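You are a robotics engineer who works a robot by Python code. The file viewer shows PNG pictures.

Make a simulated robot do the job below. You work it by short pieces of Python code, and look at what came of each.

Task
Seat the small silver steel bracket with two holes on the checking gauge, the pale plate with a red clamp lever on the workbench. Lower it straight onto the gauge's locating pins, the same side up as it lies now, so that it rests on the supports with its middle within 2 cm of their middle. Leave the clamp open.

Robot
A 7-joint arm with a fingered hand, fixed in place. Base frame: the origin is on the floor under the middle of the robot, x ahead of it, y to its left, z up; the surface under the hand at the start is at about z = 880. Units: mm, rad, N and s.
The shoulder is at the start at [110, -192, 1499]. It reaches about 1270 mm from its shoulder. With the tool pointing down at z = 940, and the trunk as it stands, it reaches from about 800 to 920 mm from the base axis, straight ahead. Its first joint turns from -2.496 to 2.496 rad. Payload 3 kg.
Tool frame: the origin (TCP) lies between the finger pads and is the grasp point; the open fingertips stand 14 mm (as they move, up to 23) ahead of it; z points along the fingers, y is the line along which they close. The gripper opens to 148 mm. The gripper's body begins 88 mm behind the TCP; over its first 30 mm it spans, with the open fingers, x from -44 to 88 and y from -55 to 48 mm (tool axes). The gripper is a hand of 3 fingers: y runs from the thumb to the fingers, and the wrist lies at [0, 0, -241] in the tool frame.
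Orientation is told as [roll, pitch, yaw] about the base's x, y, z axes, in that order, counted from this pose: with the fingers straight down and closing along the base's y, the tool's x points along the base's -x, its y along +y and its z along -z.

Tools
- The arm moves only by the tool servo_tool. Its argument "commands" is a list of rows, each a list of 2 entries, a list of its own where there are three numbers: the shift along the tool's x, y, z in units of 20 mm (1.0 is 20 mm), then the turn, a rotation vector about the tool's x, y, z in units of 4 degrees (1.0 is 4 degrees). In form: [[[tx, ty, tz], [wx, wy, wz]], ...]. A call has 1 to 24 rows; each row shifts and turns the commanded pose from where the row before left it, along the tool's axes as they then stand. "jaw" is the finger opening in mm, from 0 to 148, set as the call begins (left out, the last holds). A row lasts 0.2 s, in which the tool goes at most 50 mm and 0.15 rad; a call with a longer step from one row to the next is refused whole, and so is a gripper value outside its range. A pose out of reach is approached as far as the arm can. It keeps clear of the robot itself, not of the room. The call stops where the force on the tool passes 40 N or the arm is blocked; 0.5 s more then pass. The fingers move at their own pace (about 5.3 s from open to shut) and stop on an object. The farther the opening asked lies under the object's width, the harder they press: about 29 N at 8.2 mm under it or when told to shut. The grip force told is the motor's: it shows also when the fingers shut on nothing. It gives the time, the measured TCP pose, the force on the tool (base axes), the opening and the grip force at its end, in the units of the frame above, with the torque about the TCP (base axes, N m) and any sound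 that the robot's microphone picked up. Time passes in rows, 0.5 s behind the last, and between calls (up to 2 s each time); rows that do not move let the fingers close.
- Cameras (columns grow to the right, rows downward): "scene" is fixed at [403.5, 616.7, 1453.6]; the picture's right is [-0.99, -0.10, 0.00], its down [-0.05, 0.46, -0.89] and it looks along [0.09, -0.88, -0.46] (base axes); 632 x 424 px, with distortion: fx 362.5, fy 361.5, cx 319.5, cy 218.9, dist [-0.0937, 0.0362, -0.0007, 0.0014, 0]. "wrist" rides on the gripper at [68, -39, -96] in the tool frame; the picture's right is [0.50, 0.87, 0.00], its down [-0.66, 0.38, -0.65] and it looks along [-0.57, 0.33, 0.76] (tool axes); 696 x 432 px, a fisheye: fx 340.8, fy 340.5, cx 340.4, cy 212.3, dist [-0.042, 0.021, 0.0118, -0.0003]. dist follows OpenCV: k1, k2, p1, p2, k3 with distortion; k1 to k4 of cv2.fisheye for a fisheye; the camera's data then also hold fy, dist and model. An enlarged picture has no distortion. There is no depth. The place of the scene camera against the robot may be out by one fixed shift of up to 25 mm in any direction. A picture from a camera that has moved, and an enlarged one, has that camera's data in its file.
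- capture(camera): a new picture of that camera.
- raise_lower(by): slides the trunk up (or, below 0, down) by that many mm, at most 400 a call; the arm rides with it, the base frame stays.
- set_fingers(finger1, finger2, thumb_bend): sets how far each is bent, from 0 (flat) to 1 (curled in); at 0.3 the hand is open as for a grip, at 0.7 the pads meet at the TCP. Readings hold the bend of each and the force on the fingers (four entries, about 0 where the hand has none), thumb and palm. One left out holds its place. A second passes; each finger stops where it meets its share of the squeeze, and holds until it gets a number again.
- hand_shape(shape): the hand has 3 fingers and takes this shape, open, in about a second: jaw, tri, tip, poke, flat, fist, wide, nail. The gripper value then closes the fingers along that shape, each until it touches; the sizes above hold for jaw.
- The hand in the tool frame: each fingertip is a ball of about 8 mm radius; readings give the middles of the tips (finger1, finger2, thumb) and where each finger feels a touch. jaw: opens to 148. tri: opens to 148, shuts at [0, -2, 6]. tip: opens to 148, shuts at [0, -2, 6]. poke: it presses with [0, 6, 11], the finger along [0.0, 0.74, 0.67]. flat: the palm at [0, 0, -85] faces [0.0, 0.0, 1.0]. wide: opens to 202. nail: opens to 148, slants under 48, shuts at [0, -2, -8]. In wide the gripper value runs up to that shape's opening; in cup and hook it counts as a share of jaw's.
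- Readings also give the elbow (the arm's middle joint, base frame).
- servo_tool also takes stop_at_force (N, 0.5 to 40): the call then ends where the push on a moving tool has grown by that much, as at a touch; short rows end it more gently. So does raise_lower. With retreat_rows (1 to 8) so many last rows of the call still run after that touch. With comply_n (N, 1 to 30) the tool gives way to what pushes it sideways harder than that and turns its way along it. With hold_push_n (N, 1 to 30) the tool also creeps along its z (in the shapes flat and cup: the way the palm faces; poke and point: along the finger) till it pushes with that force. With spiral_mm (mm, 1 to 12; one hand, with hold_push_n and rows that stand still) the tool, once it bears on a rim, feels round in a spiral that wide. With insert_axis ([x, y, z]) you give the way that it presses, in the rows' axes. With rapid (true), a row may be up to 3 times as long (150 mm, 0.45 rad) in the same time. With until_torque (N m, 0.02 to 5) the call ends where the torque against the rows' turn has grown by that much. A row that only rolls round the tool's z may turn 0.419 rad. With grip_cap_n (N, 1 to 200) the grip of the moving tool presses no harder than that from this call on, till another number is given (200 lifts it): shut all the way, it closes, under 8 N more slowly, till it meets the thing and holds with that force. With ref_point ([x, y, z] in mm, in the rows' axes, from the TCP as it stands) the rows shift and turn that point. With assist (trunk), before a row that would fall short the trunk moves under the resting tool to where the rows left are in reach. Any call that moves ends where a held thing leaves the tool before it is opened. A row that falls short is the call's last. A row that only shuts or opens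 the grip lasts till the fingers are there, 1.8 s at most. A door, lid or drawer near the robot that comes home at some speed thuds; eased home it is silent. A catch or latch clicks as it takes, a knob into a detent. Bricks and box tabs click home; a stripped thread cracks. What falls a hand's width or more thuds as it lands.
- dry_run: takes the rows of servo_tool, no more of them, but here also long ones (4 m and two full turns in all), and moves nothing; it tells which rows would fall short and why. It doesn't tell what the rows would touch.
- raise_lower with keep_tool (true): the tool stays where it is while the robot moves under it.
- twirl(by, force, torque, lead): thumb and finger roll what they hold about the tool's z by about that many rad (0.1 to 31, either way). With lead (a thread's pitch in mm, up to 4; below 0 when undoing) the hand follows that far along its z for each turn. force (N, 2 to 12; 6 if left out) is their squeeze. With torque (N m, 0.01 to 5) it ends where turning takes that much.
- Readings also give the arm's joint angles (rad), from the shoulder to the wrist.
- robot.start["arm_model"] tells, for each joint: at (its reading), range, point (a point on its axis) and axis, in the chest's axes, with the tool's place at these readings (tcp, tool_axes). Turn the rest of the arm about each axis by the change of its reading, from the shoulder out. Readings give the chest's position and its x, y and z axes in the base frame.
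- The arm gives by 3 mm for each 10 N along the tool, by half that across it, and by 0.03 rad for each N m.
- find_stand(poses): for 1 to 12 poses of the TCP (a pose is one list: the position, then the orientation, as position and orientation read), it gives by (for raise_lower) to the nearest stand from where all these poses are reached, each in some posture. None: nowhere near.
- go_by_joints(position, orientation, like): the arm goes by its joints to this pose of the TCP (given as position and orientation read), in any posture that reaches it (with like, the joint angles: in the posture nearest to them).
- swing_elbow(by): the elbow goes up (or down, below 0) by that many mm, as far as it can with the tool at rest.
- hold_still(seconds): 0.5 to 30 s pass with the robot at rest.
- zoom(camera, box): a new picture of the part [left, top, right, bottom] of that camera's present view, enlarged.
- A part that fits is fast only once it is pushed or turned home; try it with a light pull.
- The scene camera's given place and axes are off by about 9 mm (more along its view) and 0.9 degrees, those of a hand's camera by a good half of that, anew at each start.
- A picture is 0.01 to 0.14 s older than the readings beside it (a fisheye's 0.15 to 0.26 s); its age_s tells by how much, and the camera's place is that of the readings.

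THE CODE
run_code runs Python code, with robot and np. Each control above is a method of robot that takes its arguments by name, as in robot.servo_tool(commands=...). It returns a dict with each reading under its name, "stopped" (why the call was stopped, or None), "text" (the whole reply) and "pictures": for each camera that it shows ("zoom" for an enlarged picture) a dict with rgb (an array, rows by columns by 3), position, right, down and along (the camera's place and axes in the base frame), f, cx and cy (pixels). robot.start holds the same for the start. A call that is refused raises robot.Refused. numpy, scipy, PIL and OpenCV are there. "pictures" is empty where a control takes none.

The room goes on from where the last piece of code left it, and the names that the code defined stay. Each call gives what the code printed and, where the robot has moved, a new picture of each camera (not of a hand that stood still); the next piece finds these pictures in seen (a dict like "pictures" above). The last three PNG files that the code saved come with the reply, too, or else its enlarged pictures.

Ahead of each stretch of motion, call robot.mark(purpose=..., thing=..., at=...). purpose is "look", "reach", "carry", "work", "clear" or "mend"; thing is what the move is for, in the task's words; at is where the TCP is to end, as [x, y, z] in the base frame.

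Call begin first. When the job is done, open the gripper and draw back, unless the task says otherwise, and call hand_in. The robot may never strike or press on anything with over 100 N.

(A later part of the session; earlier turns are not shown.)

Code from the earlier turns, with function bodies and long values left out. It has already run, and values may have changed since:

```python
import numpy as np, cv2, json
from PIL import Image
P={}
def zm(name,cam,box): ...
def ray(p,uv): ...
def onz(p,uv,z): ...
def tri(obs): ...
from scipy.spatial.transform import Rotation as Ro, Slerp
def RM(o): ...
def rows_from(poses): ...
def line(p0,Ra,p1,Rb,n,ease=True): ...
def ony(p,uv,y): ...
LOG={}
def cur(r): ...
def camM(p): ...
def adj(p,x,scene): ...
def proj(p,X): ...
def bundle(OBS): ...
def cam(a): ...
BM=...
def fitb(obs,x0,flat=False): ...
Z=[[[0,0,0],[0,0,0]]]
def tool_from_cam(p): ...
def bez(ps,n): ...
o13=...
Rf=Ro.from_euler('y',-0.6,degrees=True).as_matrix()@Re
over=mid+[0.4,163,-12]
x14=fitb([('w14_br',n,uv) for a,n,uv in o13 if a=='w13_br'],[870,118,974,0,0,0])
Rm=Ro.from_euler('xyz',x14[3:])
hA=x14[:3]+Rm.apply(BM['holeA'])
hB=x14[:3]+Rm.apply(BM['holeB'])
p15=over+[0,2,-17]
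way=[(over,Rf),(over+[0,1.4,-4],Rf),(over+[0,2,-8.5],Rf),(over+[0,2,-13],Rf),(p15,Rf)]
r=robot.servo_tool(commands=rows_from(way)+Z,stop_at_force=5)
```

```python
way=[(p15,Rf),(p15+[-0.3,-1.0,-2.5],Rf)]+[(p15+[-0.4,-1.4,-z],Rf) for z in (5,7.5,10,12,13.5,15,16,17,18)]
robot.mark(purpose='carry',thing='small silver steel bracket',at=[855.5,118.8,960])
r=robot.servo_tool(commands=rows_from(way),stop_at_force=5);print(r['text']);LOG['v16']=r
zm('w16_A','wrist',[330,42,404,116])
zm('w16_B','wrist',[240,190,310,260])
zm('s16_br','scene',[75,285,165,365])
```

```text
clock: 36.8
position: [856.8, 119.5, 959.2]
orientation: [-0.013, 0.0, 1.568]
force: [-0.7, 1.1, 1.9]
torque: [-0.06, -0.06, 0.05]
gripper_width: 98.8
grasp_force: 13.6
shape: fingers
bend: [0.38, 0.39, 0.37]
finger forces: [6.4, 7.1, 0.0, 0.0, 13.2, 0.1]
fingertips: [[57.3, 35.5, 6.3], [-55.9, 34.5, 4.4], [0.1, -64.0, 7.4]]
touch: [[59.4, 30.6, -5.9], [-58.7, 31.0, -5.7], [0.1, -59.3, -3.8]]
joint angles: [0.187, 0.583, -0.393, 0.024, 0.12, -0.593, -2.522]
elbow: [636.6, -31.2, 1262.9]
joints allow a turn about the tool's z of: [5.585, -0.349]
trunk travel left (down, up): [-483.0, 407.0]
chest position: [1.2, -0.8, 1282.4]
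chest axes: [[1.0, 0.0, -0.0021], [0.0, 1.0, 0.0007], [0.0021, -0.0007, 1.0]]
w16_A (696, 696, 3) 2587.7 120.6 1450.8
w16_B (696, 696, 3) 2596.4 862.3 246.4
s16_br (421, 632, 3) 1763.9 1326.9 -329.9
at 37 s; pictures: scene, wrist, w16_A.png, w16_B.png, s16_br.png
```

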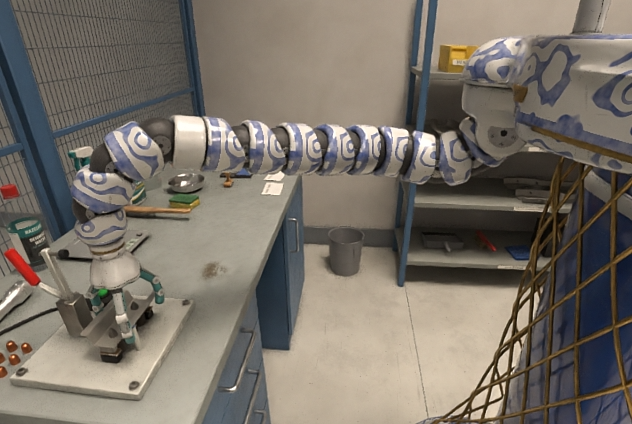

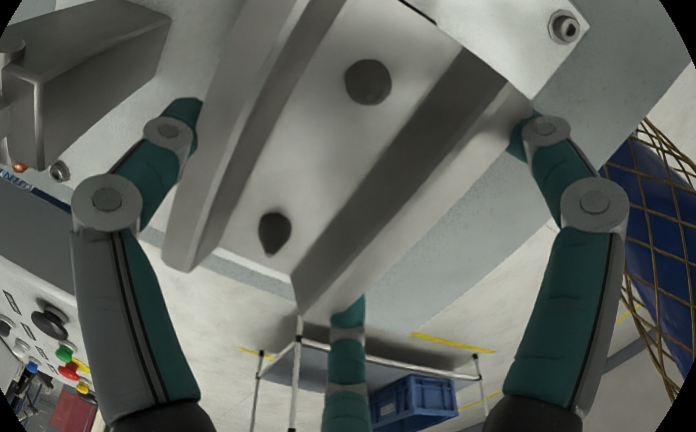

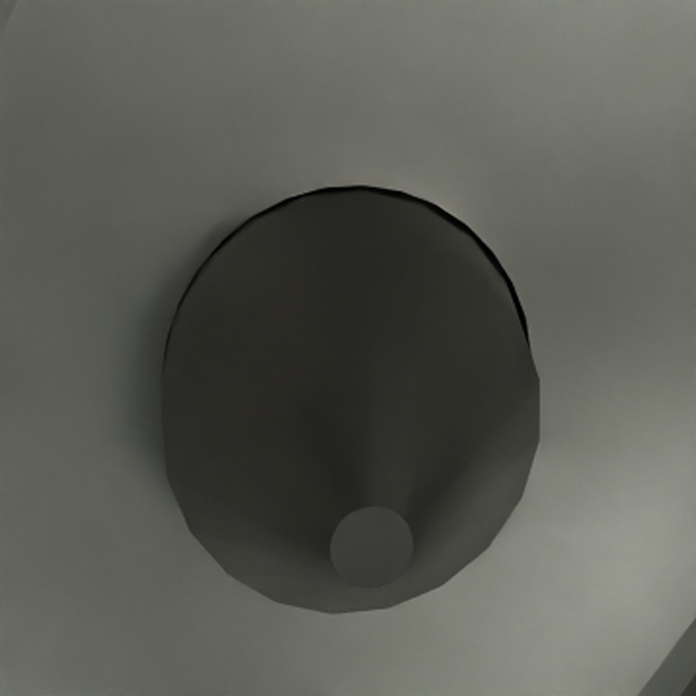

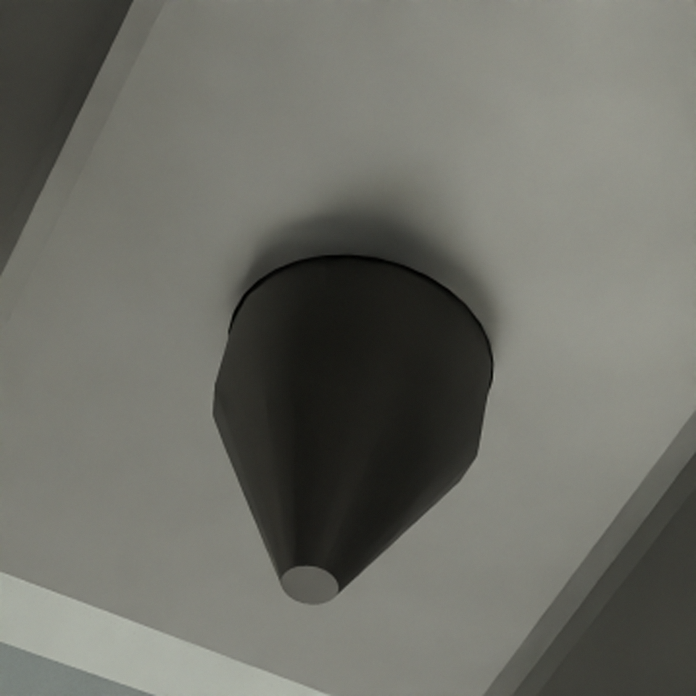

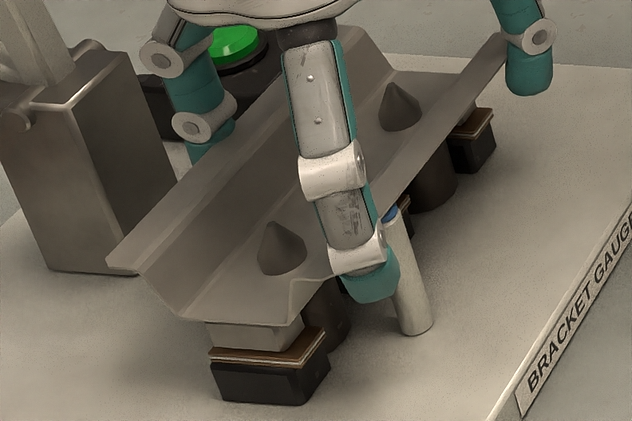

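```python
p16=p15+[-0.4,-1.4,-18]
end=np.array([790,60,1075.])
robot.mark(purpose='clear',thing='small silver steel bracket',at=end.tolist())
r=robot.set_fingers(finger1=0.3,finger2=0.3,thumb_bend=0.3);print(r['text']);LOG['v17']=r
zm('s17_br','scene',[75,285,165,365])
ps=[p16,p16+[0,0,10],p16+[0,0,26]]+bez([p16+[0,0,44],p16+[0,0,85],end],6)
rows=rows_from([(p,Rf) for p in ps])+Z
d=robot.dry_run(commands=rows)['text'];print(d)
ft=np.array(r['fingertips'])
if d.startswith('every') and max(r['finger forces'])<0.4 and np.hypot(ft[:,0],ft[:,1]).min()>78:
    r=robot.servo_tool(commands=rows,jaw=148);print(r['text']);LOG['v18']=r
    zm('s18_br','scene',[75,285,165,365])
    zm('s18_end','scene',[90,320,140,360])
```

```text
clock: 37.7
position: [856.7, 119.8, 958.7]
orientation: [-0.017, 0.001, 1.567]
force: [-1.8, -0.2, 4.0]
mean force: [-0.17, -0.17, 2.93]
torque: [0.0, -0.12, -0.05]
gripper_width: 102.4
grasp_force: 7.8
shape: fingers
bend: [0.37, 0.38, 0.33]
finger forces: [4.7, 4.1, 0.1, 0.0, 8.0, 0.0]
fingertips: [[57.4, 35.9, 8.4], [-57.9, 36.3, 8.0], [0.3, -65.4, 11.0]]
touch: [[60.0, 31.3, -5.9], [-59.4, 30.1, -6.3], [-0.3, -58.6, -5.3]]
joint angles: [0.187, 0.583, -0.393, 0.024, 0.119, -0.593, -2.52]
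elbow: [635.7, -32.6, 1263.9]
trunk travel left (down, up): [-483.0, 407.0]
chest position: [1.0, -1.0, 1282.4]
chest axes: [[1.0, -0.0001, -0.0019], [0.0001, 1.0, 0.0008], [0.0019, -0.0008, 1.0]]
s17_br (421, 632, 3) 1763.9 1326.9 -329.9
every row is in reach
fingertips at the last pose, as now bent (base frame): [[754.0, 3.0, 1068.0], [754.0, 118.0, 1068.0], [856.0, 60.0, 1066.0]]
at 38 s; pictures: scene, wrist, s17_br.png
```

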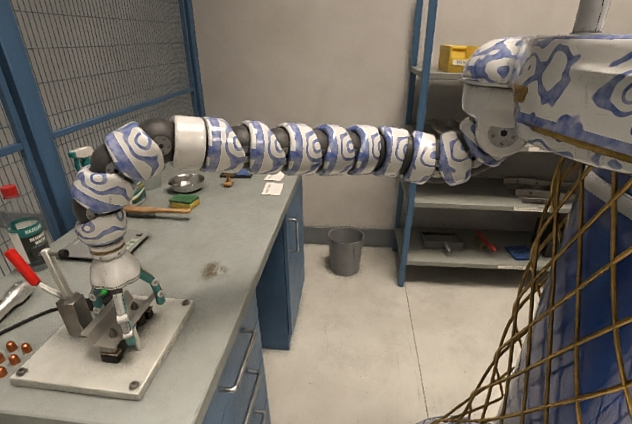

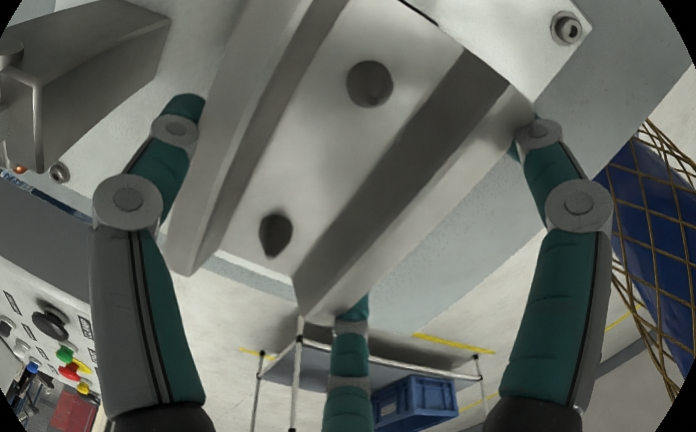

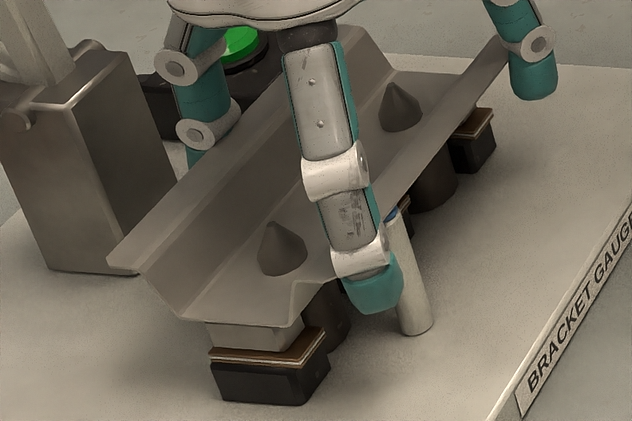

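```python
robot.mark(purpose='clear',thing='small silver steel bracket',at=end.tolist())
r=robot.servo_tool(commands=Z*2,jaw=148);print(r['text']);LOG['v17']=r
ft=np.array(r['fingertips'])
if max(r['finger forces'])<0.4 and np.hypot(ft[:,0],ft[:,1]).min()>77:
    r=robot.servo_tool(commands=rows);print(r['text']);LOG['v18']=r
zm('s18_br','scene',[75,285,165,365])
zm('s18_end','scene',[90,320,140,360])
zm('s18_all','scene',[0,230,210,410])
```

```text
clock: 38.9
position: [856.7, 119.9, 956.7]
orientation: [-0.01, 0.0, 1.567]
force: [-0.8, -0.5, -0.2]
mean force: [-0.43, -0.09, 1.44]
torque: [-0.01, 0.0, -0.01]
gripper_width: 147.8
grasp_force: 0.1
shape: jaw
bend: [0.3, 0.3, 0.3]
finger forces: [0.1, 0.0, 0.0, 0.0, 0.0, 0.0]
fingertips: [[70.8, 41.3, 5.9], [-70.8, 40.3, 5.9], [-0.4, -82.0, 5.8]]
joint angles: [0.185, 0.583, -0.391, 0.024, 0.119, -0.593, -2.522]
elbow: [636.2, -30.9, 1260.3]
joints allow a turn about the tool's z of: [5.585, -0.349]
trunk travel left (down, up): [-483.0, 407.0]
chest position: [1.6, -0.8, 1282.3]
chest axes: [[1.0, 0.0, -0.0023], [0.0, 1.0, 0.0007], [0.0023, -0.0007, 1.0]]
clock: 41.6
position: [790.2, 59.7, 1076.3]
orientation: [-0.01, 0.0, 1.567]
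force: [-0.2, 0.8, 0.0]
torque: [0.02, -0.02, -0.01]
gripper_width: 148.0
grasp_force: 0.0
shape: jaw
bend: [0.3, 0.3, 0.3]
finger forces: [0.0, 0.1, 0.1, 0.0, 0.0, 0.0]
fingertips: [[70.8, 41.3, 5.9], [-70.8, 40.3, 5.9], [-0.4, -82.0, 5.8]]
joint angles: [0.578, 0.628, -0.586, 0.105, 0.321, -0.693, -2.4]
elbow: [594.3, -109.8, 1322.2]
joints allow a turn about the tool's z of: [5.411, -0.524]
trunk travel left (down, up): [-483.0, 407.0]
chest position: [3.2, -0.9, 1281.8]
chest axes: [[1.0, -0.0002, -0.0021], [0.0002, 1.0, 0.001], [0.0021, -0.001, 1.0]]
s18_br (421, 632, 3) 1763.9 1326.9 -329.9
s18_end (421, 632, 3) 3481.0 2362.2 -1004.6
s18_all (421, 632, 3) 788.2 767.7 -24.5
at 42 s; pictures: scene, wrist, s18_br.png, s18_end.png, s18_all.png
```

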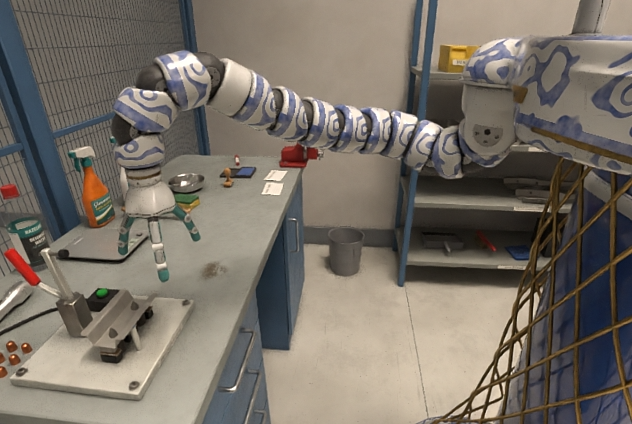

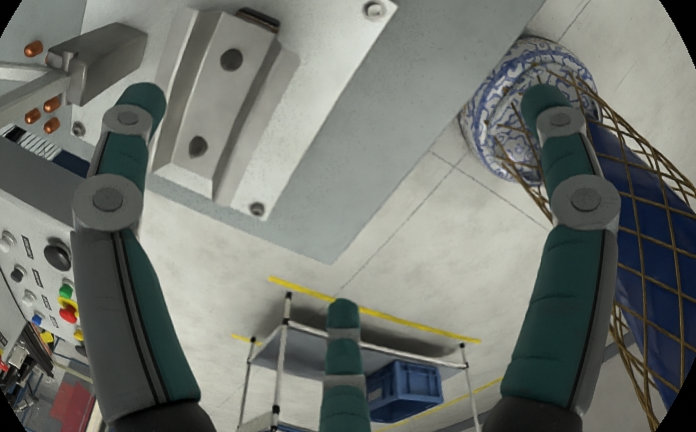

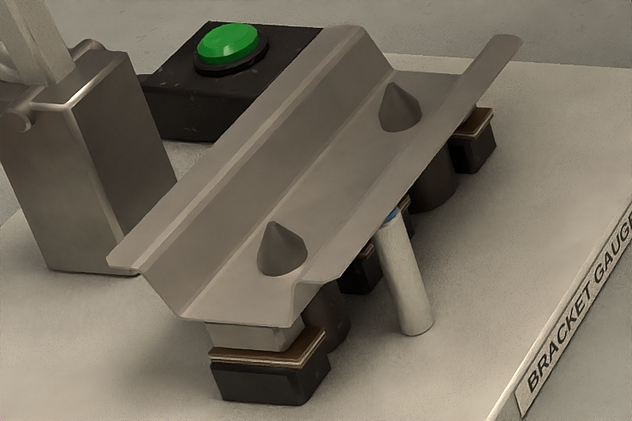

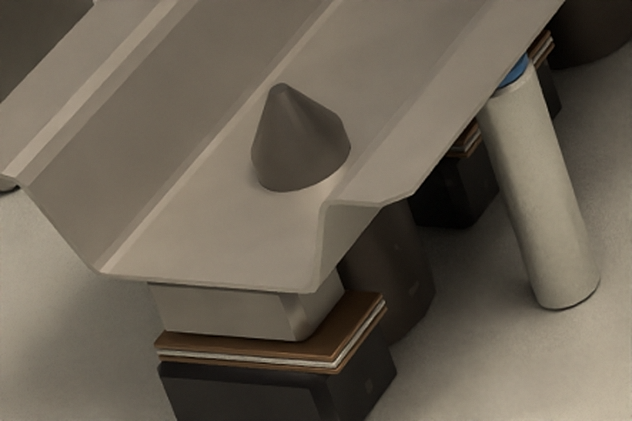

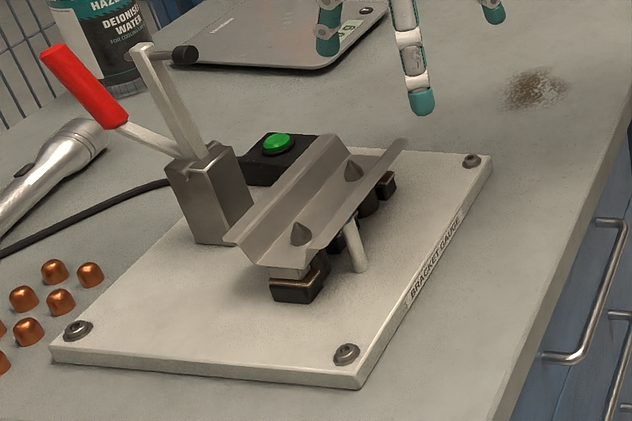

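```python
zm('w18_br','wrist',[150,0,310,210])
for n,uv,x in [('B far',(181,317),869.5+20.8),('B near',(289,326),869.5-20.8),('A far',(395,70),869.5+20.8)]:
    print(n,ony(cam('s18_br'),uv,116.6+(69.3 if n[0]=='B' else -69.3)))
print('supports',[onz(cam('s_pins'),uv,941.5) for uv in [(406,43),(309,160),(196,298)]])
d=np.abs(seen['scene']['rgb'].astype(float)-P['s0']['rgb']).max(2)
Image.fromarray(np.clip(d*3,0,255).astype('uint8')).save('diff.png')
```

```text
w18_br (696, 696, 3) 827.7 699.2 701.4
B far [890.  185.9 942.7]
B near [848.2 185.9 942.8]
A far [890.8  47.3 942.4]
supports [array([868.1,  55.6, 941.5]), array([868. , 117.2, 941.5]), array([867.5, 179.3, 941.5])]
at 42 s; pictures: w18_br.png, diff.png
```

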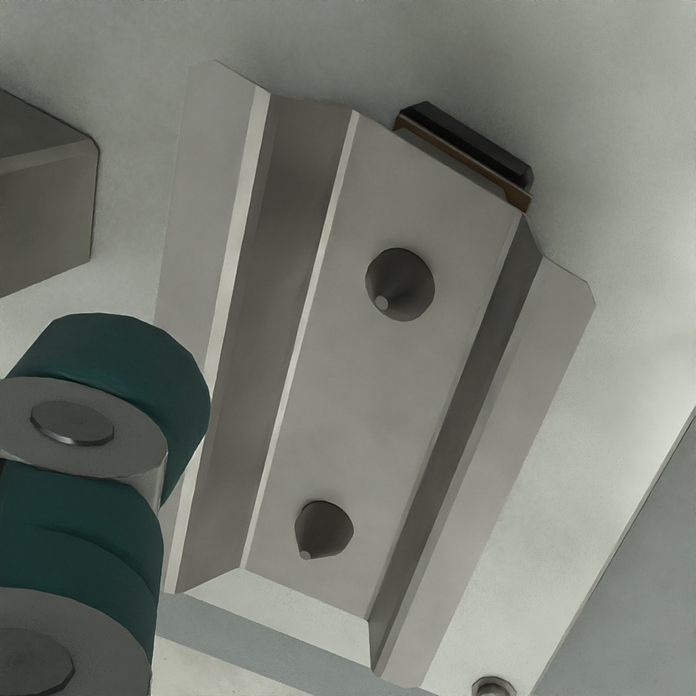

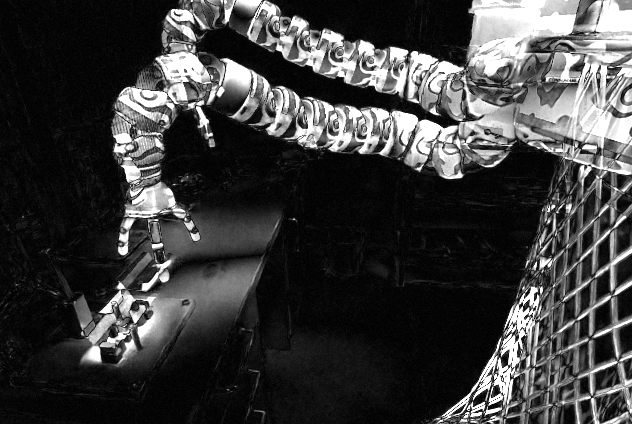

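Request:
hand_in()

```text
Handed in.
```

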